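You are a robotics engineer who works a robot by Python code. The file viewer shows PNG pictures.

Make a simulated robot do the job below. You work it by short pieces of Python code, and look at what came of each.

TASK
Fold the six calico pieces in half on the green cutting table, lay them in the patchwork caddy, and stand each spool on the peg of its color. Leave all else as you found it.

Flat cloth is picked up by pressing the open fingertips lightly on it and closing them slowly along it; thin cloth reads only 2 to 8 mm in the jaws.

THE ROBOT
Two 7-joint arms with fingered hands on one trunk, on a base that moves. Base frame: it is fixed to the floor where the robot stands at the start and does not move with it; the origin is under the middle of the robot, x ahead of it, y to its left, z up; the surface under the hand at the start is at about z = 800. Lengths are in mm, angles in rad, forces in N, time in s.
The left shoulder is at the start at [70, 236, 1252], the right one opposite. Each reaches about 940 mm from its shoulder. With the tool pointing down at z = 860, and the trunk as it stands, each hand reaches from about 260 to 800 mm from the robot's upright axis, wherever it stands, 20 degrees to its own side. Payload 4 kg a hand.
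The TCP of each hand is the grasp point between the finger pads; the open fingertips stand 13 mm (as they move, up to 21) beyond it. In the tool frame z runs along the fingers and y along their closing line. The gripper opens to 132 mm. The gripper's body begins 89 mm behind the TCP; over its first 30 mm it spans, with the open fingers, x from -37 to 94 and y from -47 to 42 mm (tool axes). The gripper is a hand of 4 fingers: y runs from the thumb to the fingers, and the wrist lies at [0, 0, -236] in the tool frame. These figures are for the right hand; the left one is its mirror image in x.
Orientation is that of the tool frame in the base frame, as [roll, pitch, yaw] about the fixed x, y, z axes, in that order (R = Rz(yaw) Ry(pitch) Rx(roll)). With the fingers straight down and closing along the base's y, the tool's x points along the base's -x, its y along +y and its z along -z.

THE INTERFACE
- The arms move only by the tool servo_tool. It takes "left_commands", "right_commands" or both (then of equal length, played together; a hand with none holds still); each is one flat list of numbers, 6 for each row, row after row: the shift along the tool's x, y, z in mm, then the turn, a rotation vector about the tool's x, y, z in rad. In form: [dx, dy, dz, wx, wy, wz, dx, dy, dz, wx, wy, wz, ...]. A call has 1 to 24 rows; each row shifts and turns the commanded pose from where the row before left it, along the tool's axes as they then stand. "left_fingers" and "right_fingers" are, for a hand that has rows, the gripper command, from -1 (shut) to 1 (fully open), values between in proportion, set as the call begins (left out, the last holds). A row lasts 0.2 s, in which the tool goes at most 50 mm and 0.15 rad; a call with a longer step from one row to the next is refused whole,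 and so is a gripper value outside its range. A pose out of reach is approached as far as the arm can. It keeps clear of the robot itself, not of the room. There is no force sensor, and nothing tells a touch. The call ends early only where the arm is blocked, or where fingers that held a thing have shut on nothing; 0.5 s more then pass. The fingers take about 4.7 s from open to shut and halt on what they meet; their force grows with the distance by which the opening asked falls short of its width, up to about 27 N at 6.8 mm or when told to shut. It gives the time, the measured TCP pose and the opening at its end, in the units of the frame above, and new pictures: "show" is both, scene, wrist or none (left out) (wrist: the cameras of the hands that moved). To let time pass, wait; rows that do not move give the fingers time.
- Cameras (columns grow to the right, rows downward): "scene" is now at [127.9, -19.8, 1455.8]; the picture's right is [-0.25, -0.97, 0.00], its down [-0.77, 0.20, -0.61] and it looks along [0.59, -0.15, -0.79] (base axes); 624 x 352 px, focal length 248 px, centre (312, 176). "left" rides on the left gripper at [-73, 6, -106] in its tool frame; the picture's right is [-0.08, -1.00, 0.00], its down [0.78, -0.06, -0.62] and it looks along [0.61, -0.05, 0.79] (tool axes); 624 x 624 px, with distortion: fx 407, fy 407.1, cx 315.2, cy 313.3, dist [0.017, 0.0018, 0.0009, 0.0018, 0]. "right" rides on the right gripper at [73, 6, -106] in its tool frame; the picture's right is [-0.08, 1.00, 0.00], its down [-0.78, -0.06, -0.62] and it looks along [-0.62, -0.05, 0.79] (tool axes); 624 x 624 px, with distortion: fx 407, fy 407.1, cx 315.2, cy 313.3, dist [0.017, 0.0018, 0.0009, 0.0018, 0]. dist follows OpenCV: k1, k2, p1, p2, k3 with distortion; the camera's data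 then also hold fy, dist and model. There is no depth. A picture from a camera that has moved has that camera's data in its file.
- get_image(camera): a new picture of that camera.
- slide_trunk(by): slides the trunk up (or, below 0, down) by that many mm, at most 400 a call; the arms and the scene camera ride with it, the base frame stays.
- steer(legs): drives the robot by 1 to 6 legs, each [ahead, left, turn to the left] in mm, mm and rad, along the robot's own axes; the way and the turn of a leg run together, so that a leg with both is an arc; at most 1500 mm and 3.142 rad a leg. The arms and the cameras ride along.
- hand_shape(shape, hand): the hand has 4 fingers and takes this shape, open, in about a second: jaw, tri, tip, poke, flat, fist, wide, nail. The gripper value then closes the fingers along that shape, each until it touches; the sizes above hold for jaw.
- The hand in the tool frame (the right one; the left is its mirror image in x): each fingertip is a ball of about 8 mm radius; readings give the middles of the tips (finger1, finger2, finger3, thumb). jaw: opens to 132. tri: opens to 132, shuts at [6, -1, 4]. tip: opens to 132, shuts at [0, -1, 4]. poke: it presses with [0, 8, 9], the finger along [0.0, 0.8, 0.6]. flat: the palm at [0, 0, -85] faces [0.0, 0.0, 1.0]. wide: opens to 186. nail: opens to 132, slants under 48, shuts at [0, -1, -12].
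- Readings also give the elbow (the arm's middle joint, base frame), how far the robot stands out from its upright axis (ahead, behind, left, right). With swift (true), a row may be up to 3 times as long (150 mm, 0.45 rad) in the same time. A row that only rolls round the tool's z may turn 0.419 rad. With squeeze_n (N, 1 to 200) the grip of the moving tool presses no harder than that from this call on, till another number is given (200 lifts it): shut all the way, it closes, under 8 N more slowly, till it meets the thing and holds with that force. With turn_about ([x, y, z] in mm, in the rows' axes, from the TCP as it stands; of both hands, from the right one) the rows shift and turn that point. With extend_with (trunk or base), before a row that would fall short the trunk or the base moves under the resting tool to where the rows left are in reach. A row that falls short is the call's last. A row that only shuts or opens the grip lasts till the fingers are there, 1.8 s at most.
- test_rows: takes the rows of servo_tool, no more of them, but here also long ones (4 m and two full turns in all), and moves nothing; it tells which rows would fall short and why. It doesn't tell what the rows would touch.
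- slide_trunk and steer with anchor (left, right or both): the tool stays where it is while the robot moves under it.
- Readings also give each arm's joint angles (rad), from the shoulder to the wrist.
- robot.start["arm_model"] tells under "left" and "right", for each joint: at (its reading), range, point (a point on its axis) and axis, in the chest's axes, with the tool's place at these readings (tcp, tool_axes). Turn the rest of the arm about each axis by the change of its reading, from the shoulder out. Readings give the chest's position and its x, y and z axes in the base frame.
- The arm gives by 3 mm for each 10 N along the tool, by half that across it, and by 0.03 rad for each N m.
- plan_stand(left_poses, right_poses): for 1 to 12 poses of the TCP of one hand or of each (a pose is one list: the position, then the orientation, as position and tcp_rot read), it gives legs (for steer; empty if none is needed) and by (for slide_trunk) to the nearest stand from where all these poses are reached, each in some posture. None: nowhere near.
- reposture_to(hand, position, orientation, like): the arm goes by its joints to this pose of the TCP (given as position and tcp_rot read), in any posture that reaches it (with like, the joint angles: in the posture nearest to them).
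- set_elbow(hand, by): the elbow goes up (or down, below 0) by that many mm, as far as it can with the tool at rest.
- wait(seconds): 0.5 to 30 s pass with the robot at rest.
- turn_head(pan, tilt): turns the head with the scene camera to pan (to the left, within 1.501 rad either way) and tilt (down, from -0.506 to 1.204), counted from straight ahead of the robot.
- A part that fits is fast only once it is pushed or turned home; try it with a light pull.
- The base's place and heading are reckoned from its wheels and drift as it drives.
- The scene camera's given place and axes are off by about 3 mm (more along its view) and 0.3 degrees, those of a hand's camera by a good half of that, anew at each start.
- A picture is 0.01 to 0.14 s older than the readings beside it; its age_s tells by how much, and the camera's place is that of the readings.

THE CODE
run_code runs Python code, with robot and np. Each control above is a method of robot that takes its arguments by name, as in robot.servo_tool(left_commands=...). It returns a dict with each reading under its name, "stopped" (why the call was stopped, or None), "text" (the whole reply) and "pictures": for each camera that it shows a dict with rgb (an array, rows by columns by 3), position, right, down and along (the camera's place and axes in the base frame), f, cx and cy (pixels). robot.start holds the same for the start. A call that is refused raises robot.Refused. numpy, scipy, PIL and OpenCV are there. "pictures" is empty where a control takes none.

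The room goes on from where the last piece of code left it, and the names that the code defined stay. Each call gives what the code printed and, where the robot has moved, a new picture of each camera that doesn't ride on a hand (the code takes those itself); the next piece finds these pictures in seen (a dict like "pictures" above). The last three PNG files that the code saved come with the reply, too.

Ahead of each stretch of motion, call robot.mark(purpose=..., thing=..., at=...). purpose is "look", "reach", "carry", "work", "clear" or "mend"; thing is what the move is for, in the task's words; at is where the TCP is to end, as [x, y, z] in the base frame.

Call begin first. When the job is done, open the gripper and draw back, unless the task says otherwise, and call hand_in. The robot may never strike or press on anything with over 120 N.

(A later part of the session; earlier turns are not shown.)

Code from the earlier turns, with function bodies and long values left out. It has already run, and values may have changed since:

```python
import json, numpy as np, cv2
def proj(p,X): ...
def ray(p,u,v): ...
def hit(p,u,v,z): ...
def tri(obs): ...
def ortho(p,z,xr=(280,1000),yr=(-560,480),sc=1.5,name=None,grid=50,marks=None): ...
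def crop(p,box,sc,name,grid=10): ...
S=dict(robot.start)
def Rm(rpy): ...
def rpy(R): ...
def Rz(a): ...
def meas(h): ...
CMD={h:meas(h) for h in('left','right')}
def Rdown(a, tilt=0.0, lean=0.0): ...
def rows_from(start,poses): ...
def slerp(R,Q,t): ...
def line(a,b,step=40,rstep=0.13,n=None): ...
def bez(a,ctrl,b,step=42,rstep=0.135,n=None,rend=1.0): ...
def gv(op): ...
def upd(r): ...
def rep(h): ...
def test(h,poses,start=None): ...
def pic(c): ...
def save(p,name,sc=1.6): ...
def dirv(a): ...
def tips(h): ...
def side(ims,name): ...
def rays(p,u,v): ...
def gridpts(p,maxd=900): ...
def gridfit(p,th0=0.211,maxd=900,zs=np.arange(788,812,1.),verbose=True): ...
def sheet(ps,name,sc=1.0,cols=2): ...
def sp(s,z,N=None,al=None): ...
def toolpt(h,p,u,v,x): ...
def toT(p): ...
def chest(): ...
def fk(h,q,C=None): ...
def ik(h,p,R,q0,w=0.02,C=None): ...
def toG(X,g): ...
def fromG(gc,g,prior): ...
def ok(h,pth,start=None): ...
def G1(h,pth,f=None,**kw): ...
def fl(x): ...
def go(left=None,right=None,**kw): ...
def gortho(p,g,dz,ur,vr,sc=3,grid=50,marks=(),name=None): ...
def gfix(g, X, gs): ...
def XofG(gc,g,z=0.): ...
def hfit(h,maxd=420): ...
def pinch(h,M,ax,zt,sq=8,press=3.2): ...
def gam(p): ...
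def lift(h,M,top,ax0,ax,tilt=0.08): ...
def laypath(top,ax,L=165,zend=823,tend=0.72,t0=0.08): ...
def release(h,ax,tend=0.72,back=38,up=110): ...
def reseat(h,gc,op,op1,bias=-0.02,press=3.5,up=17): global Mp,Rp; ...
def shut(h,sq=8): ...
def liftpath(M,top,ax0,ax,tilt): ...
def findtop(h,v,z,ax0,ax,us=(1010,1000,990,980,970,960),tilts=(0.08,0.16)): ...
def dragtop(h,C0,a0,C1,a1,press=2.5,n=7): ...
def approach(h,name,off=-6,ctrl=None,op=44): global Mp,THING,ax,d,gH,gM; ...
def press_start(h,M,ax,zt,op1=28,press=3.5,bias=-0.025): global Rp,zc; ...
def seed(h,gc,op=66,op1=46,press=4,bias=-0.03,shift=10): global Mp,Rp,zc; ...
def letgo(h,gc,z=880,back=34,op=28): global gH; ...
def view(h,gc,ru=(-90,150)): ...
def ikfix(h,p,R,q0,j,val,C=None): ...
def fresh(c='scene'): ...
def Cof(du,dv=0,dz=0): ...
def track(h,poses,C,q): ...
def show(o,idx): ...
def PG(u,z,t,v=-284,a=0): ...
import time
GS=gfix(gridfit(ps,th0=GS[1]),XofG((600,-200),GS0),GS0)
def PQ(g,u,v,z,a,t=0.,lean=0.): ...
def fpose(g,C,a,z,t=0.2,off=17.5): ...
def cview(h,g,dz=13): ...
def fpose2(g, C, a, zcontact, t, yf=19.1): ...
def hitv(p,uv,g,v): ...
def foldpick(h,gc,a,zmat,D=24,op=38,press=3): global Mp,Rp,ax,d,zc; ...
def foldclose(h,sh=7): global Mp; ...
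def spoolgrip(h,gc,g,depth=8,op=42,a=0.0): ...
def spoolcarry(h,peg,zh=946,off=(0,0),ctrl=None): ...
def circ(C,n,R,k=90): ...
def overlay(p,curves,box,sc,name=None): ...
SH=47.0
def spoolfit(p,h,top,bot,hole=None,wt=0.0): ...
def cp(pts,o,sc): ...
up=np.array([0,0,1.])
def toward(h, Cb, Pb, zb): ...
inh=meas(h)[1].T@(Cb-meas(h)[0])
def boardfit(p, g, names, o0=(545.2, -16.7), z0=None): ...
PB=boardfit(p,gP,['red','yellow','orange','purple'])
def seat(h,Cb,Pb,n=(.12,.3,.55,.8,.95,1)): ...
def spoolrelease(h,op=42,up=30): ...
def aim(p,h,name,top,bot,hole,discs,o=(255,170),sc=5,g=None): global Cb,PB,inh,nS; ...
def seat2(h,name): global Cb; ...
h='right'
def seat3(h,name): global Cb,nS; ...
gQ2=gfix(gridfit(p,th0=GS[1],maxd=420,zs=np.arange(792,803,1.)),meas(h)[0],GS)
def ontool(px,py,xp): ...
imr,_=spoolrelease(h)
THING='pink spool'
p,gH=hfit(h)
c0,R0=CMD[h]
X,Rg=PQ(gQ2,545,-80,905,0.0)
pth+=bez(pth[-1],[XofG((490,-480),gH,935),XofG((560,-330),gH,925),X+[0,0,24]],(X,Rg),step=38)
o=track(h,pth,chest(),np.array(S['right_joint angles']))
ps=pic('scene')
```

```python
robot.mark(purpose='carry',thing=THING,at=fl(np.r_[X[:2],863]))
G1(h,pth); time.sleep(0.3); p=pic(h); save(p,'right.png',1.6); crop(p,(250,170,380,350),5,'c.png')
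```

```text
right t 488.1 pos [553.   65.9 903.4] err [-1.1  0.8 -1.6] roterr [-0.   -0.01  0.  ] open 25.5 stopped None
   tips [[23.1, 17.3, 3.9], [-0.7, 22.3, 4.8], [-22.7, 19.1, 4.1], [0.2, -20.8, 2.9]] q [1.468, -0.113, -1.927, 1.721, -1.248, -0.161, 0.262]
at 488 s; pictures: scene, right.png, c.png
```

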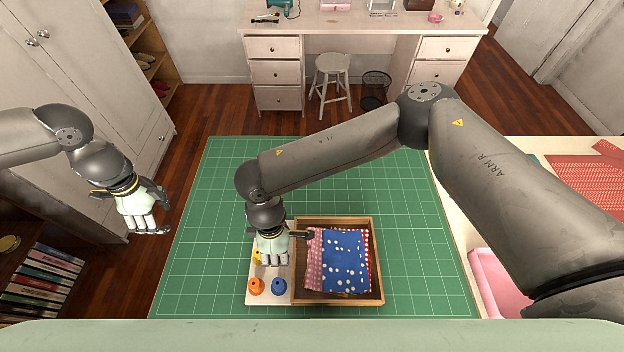

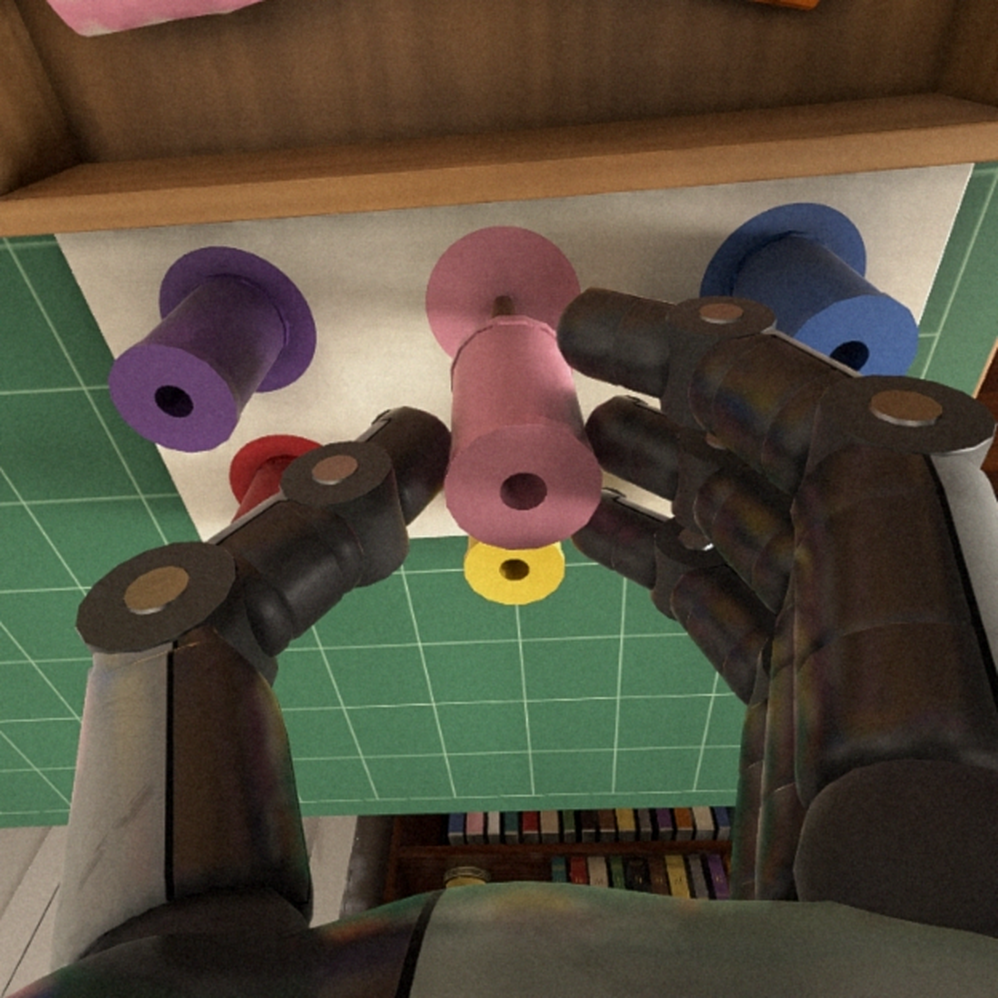

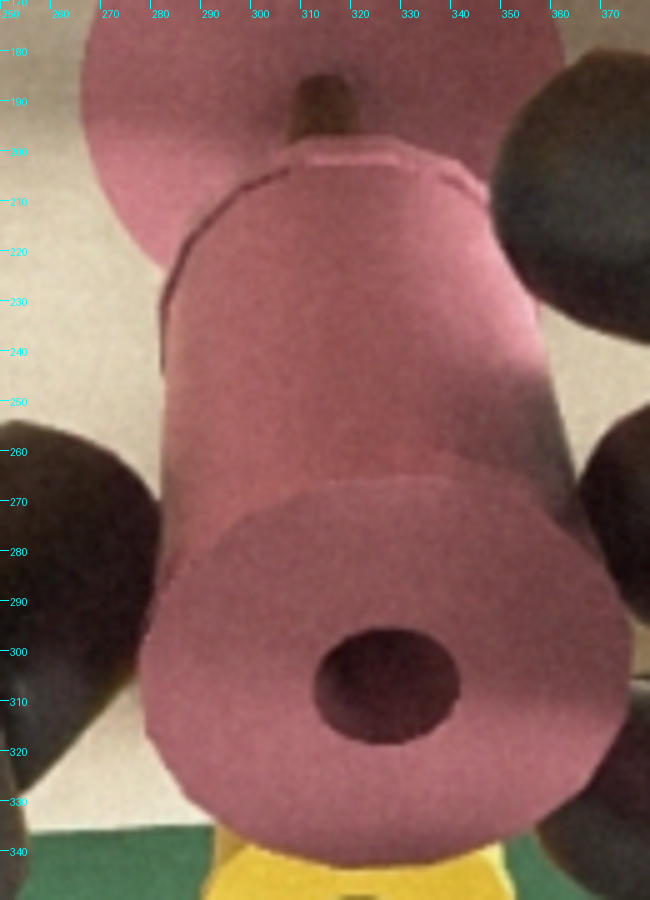

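```python
gQ3=gfix(gridfit(p,th0=GS[1],maxd=420,zs=np.arange(792,803,1.)),meas(h)[0],GS); print(gQ3)
aim(p,h,'pink',[(139,650),(168,572),(232,518),(325,480),(425,474),(515,494),(590,555),(631,630),(629,710),(590,787),(525,832),(435,864),(345,867),(260,848),(190,800),(146,730)],[(158,315),(178,245),(222,190),(290,144),(372,133),(440,150),(485,186),(538,310)],(387,686),['purple','pink','blue'],o=(250,170),g=gQ3)
print(inh)
```

```text
n 5204 z,th,u0,v0 [797.93   0.22   9.97 -28.35] med res 0.61
[797.93   0.22   9.97  21.65]
res 0.41 top in tool [ 0.2  3.5 -9. ] bottom in tool [ 0.4  1.8 38. ] tilt u,v [-0.042, 0.009]
discs {'purple': 14, 'pink': 17, 'blue': 19} fit [545.088, -16.772, 822.74, -0.002, 22.926] med 0.03
bottom [542.48 -78.94] 865.4077079724318 peg [544.95 -79.17] 822.7402363082882
[ 0.45  1.79 37.98]
at 488 s; pictures: c.png
```

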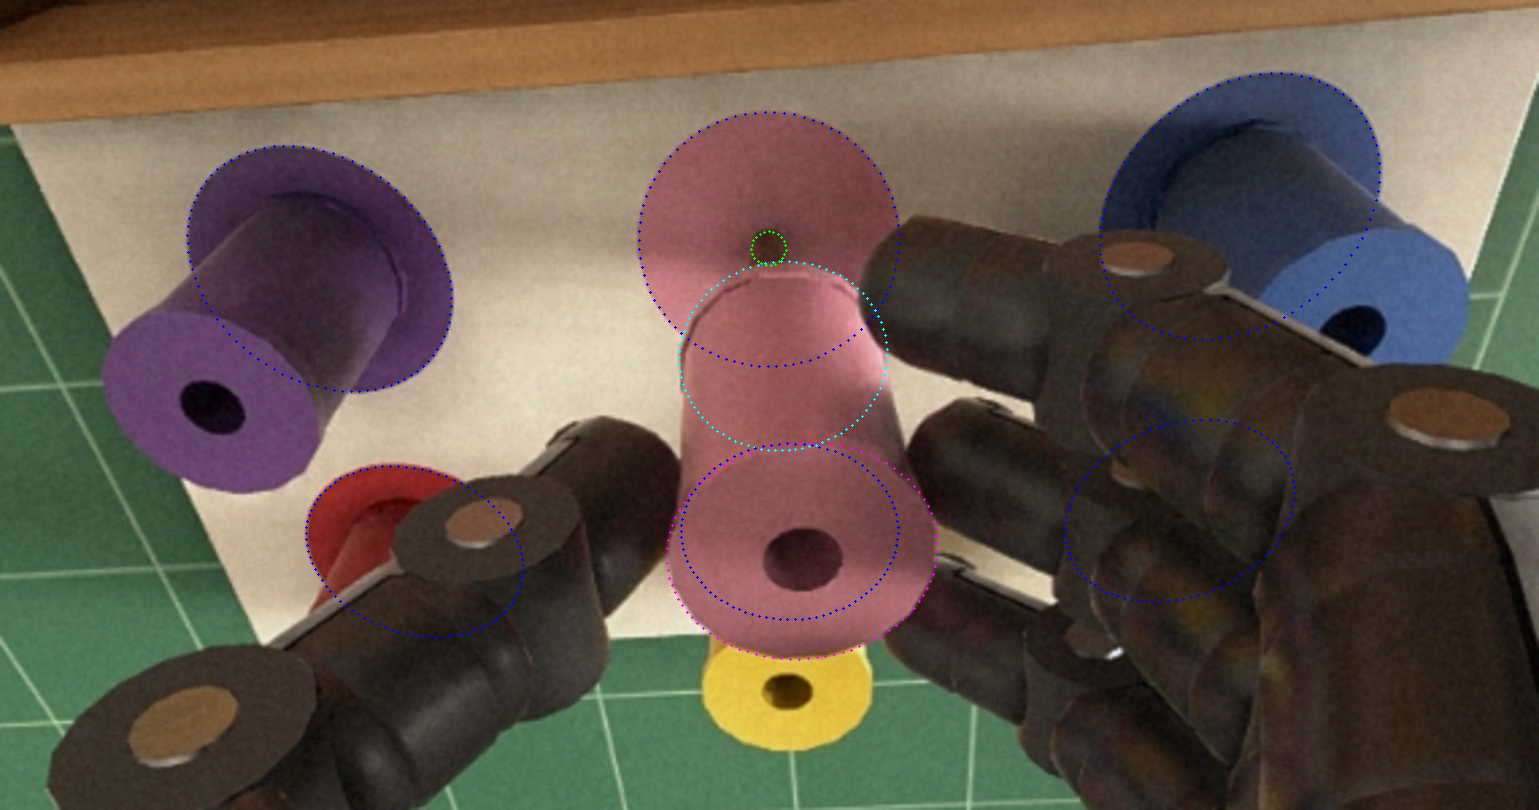

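```python
inh=inh+np.array([-0.5,0,1.0])
p=seat3(h,'pink')
```

```text
left over [-0.47  0.25] axis [-0.  0.  1.]
right t 490.4 pos [557.3  66.4 861.3] err [-0.5  1.2 -1.7] roterr [-0.01 -0.01 -0.  ] open 25.5 stopped None
   tips [[23.1, 17.3, 3.9], [-0.7, 22.3, 4.8], [-22.7, 19.1, 4.1], [0.2, -20.8, 2.9]] q [1.4, -0.117, -1.995, 1.607, -1.162, -0.15, 0.161]
at 490 s; pictures: scene, c.png
```

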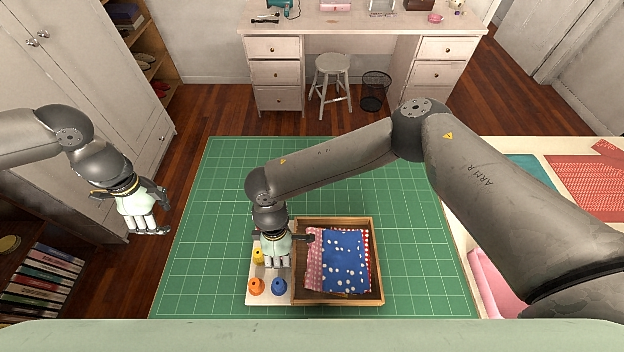

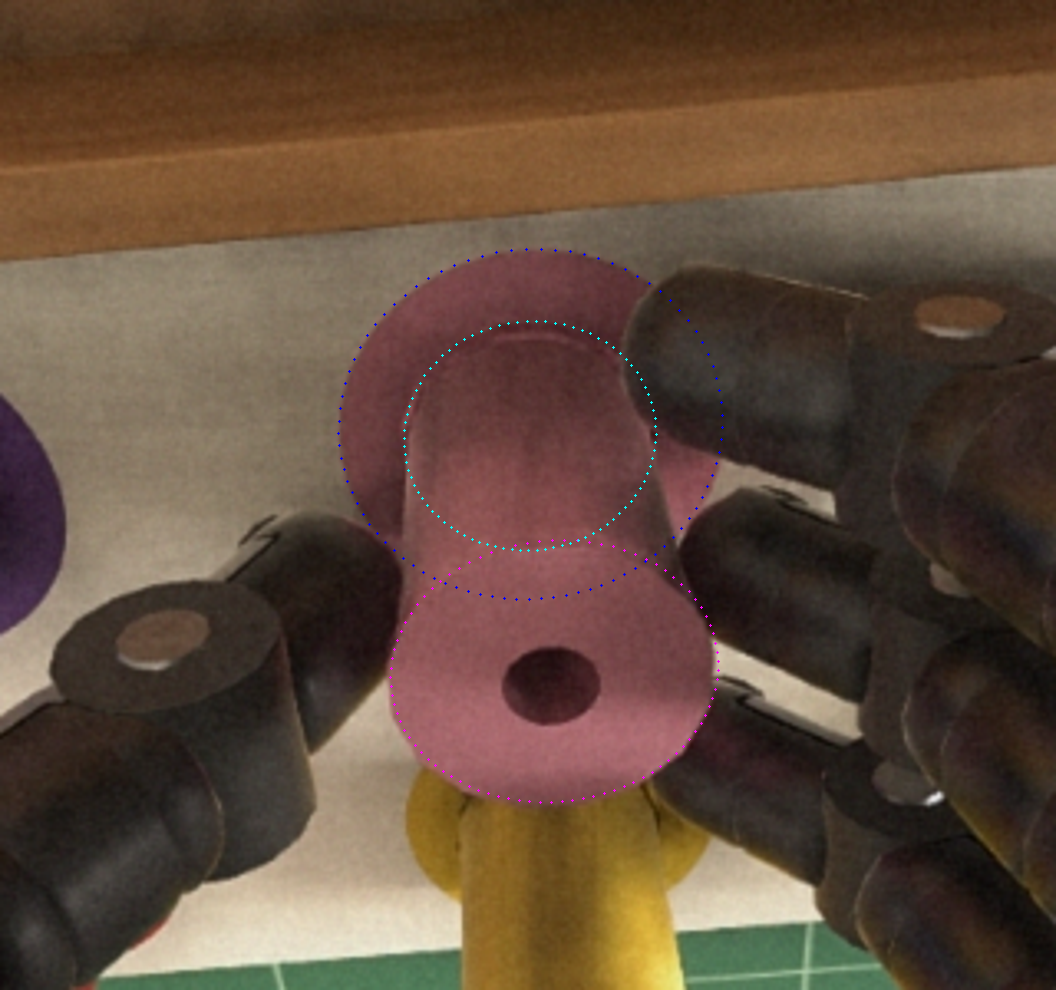

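```python
c0,R0=CMD[h]; Xe,Re=PQ(gH,560,-440,1000,0.0)
rise=[(c0+[0,0,10],R0),(c0+[0,0,30],R0),(c0+[0,0,58],R0)]
back=bez(rise[-1],[c0+[0,0,110],XofG((560,-280),gH,995)],(Xe,Re),step=40)
o=track(h,rise+back,chest(),np.array(S['right_joint angles'])); print([round(float(a[0][3]),2) for a in o])
if max(a[0][3] for a in o)>2.45:
    Xe,Re=PQ(gH,610,-440,990,0.0); back=bez(rise[-1],[c0+[0,0,110],XofG((600,-280),gH,985)],(Xe,Re),step=40)
assert ok(h,rise+back)
imr,_=spoolrelease(h); save(imr,'rel.png',1.2)
robot.mark(purpose='clear',thing=THING,at=fl(Xe))
G1(h,rise,quiet=True)
go(right=back,rf=110,left=[CMD['left']]*len(back),lf=110)
time.sleep(0.4)
p=pic(h); save(p,'right.png',1.7)
ps=pic('scene'); crop(ps,(235,200,400,320),8,'c.png')
```

```text
[1.63, 1.67, 1.72, 1.83, 1.94, 2.04, 2.13, 2.2, 2.26, 2.3, 2.33, 2.35, 2.34]
left t 496.2 pos [541.2 381.8 969. ] err [ 0.3  0.5 -1. ] roterr [-0. -0.  0.] open 109.8 stopped None
   tips [[-22.9, 62.3, 4.5], [0.1, 62.6, 5.8], [23.2, 62.8, 6.2], [0.2, -64.2, 3.8]] q [1.829, 1.285, -2.136, 2.026, -1.25, -0.073, -0.862]
right t 496.2 pos [ 645.7 -281.4 1000.2] err [-1.   1.1  0.2] roterr [-0.   -0.01 -0.  ] open 109.0 stopped None
   tips [[22.8, 62.7, 4.4], [-0.2, 62.3, 5.2], [-22.8, 63.2, 5.4], [0.6, -64.9, 2.9]] q [1.854, 1.03, -2.093, 2.372, -1.274, -0.103, -0.274]
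at 496 s; pictures: scene, rel.png, right.png, c.png
```

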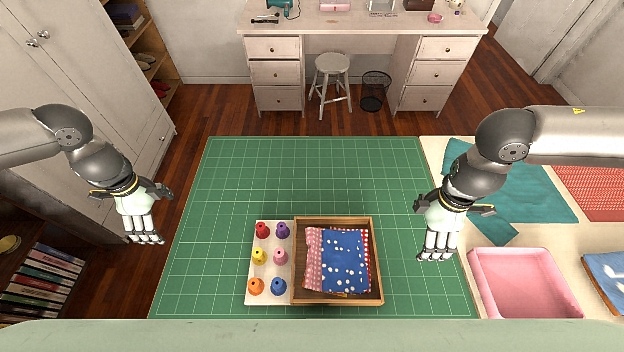

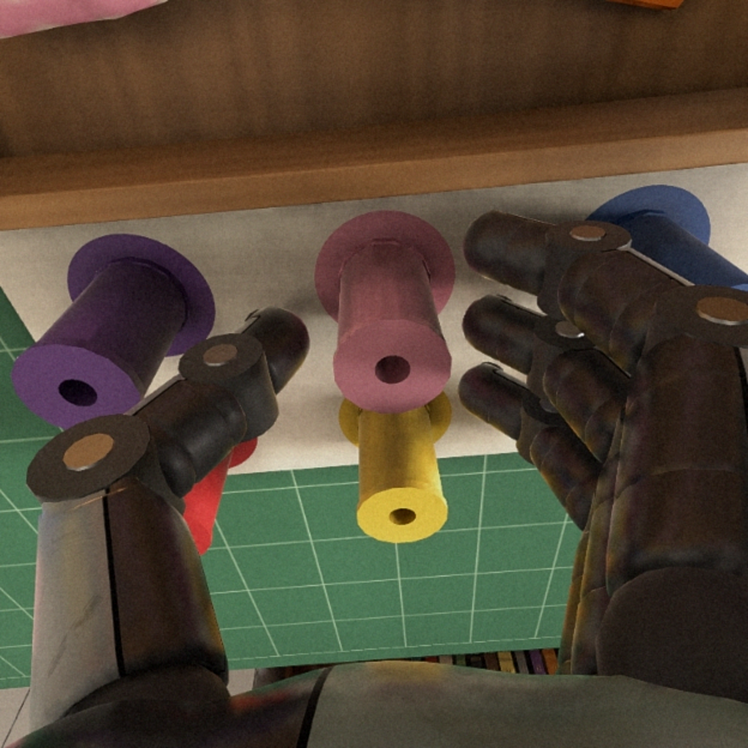

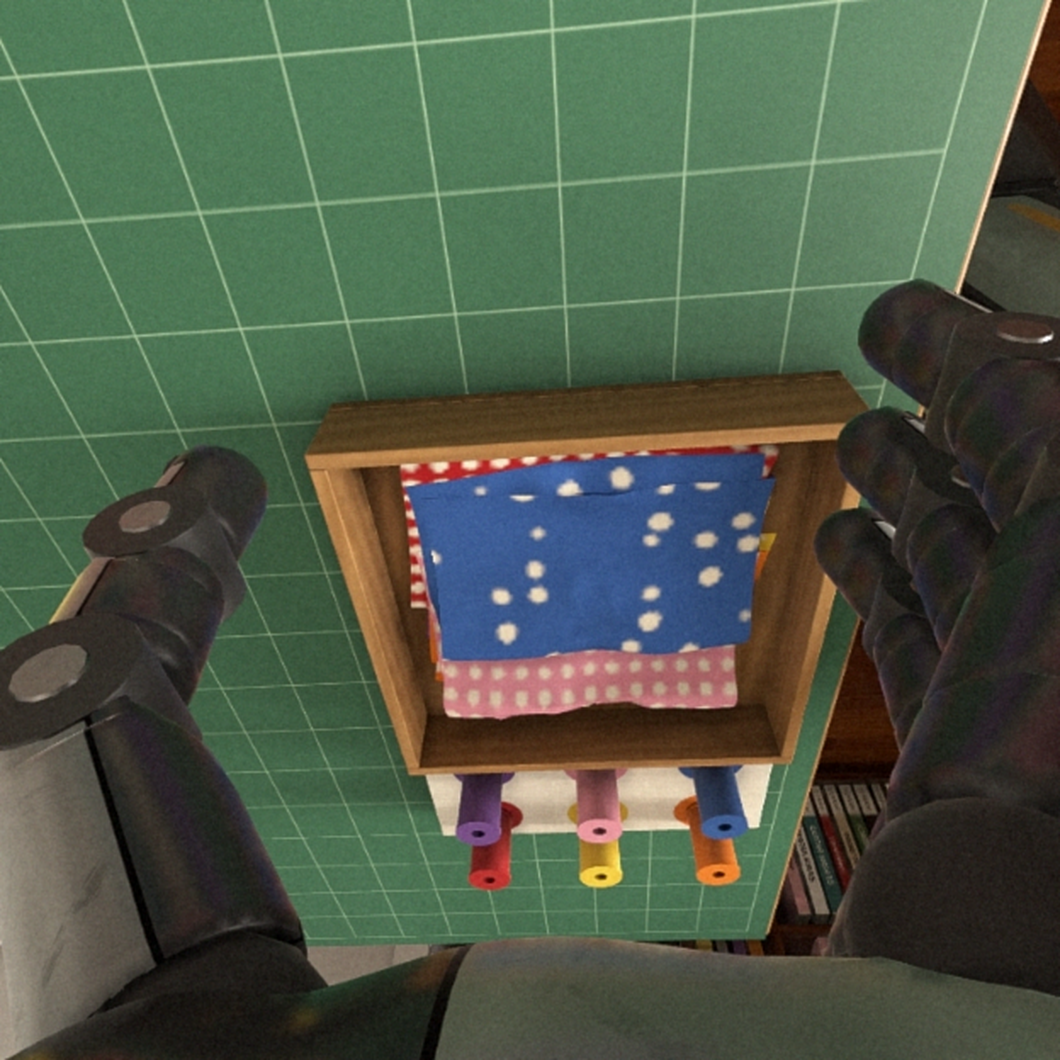

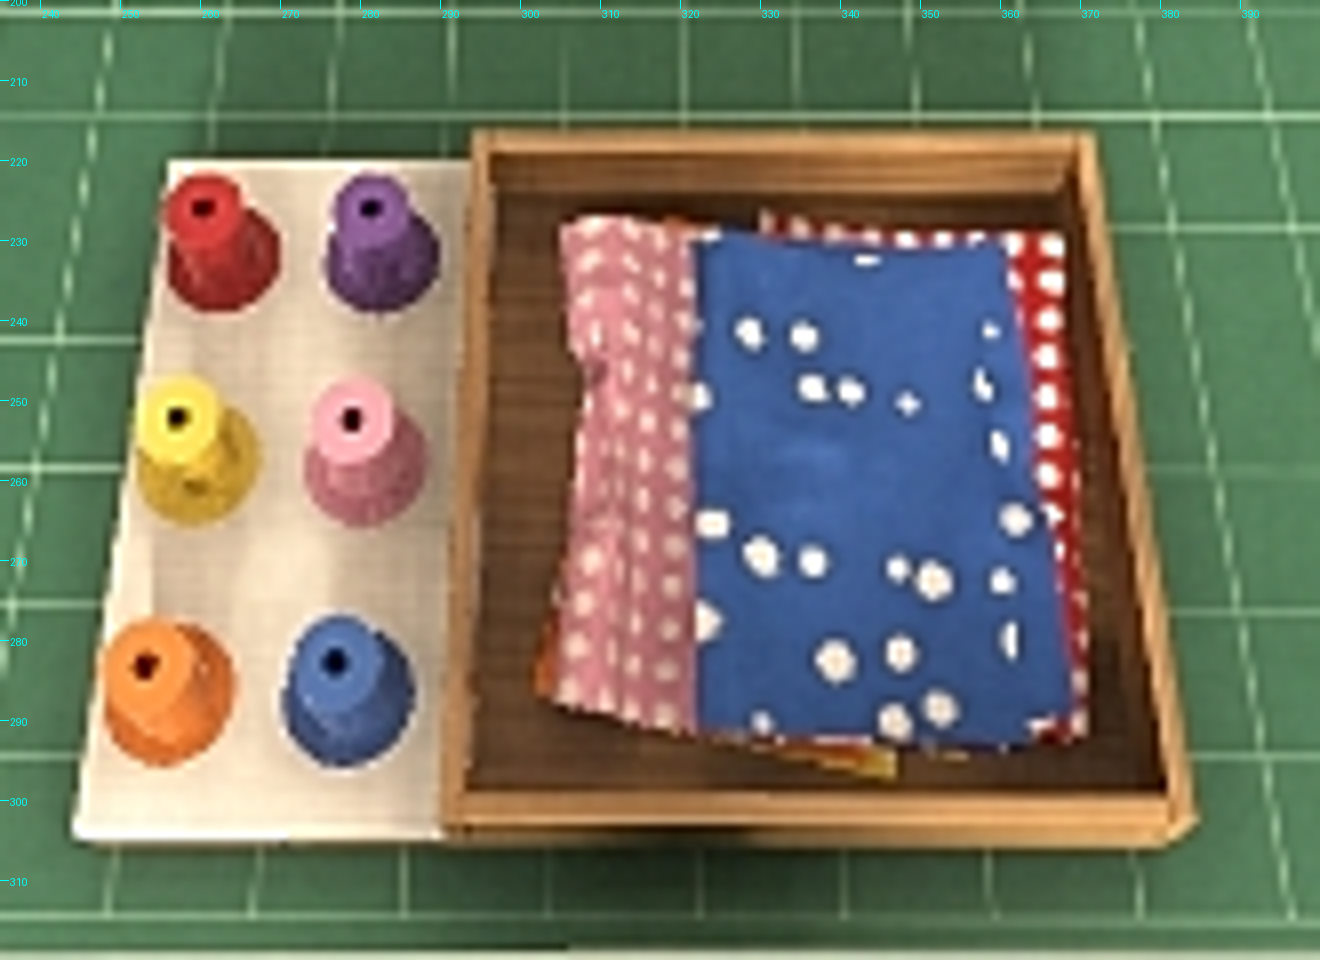

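```python
pl_=pic('left'); pr_=pic('right')
overlay(pr_,[(circ(PB[a]+[0,0,SH],up,15,40),(0,255,255)) for a in PB],(245,435,465,540),6,'c.png')
save(pl_,'left.png',1.3)
```

```text
at 496 s; pictures: c.png, left.png
```

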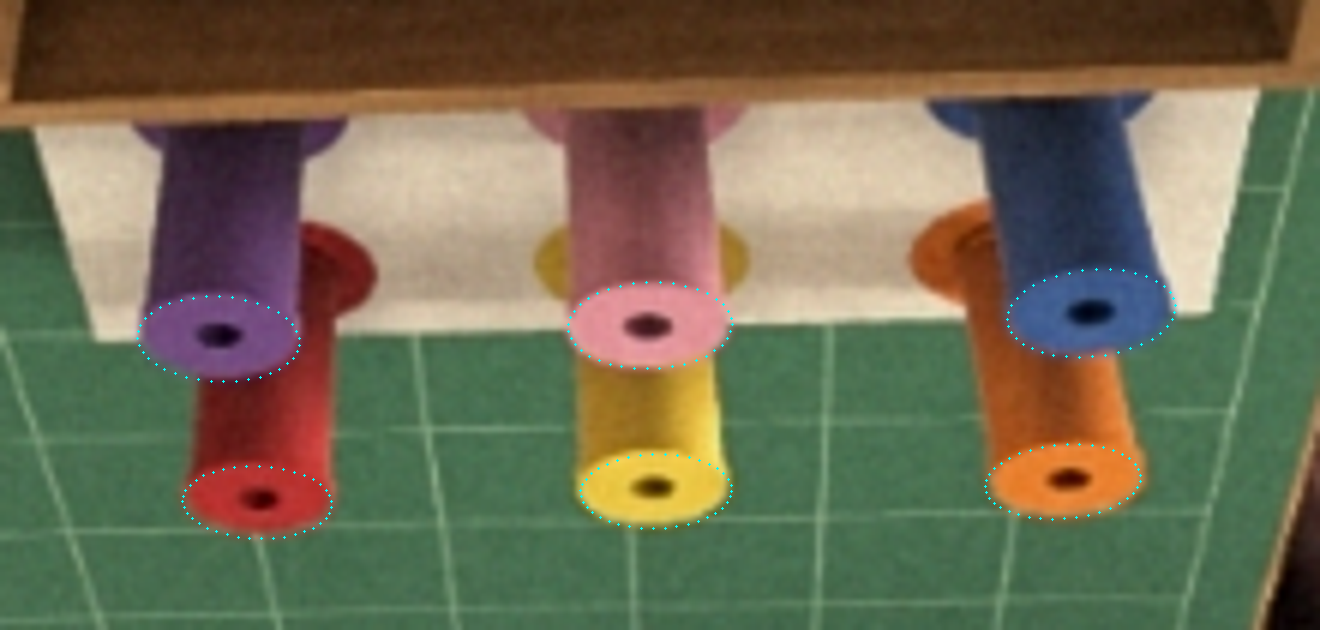

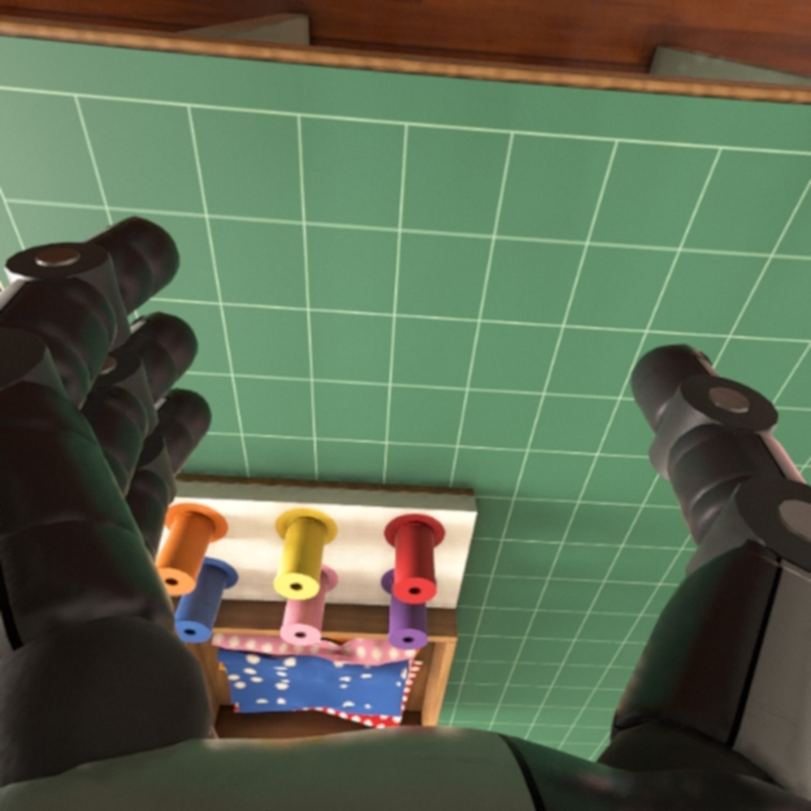

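Request:
hand_in()

```text
Handed in.
```

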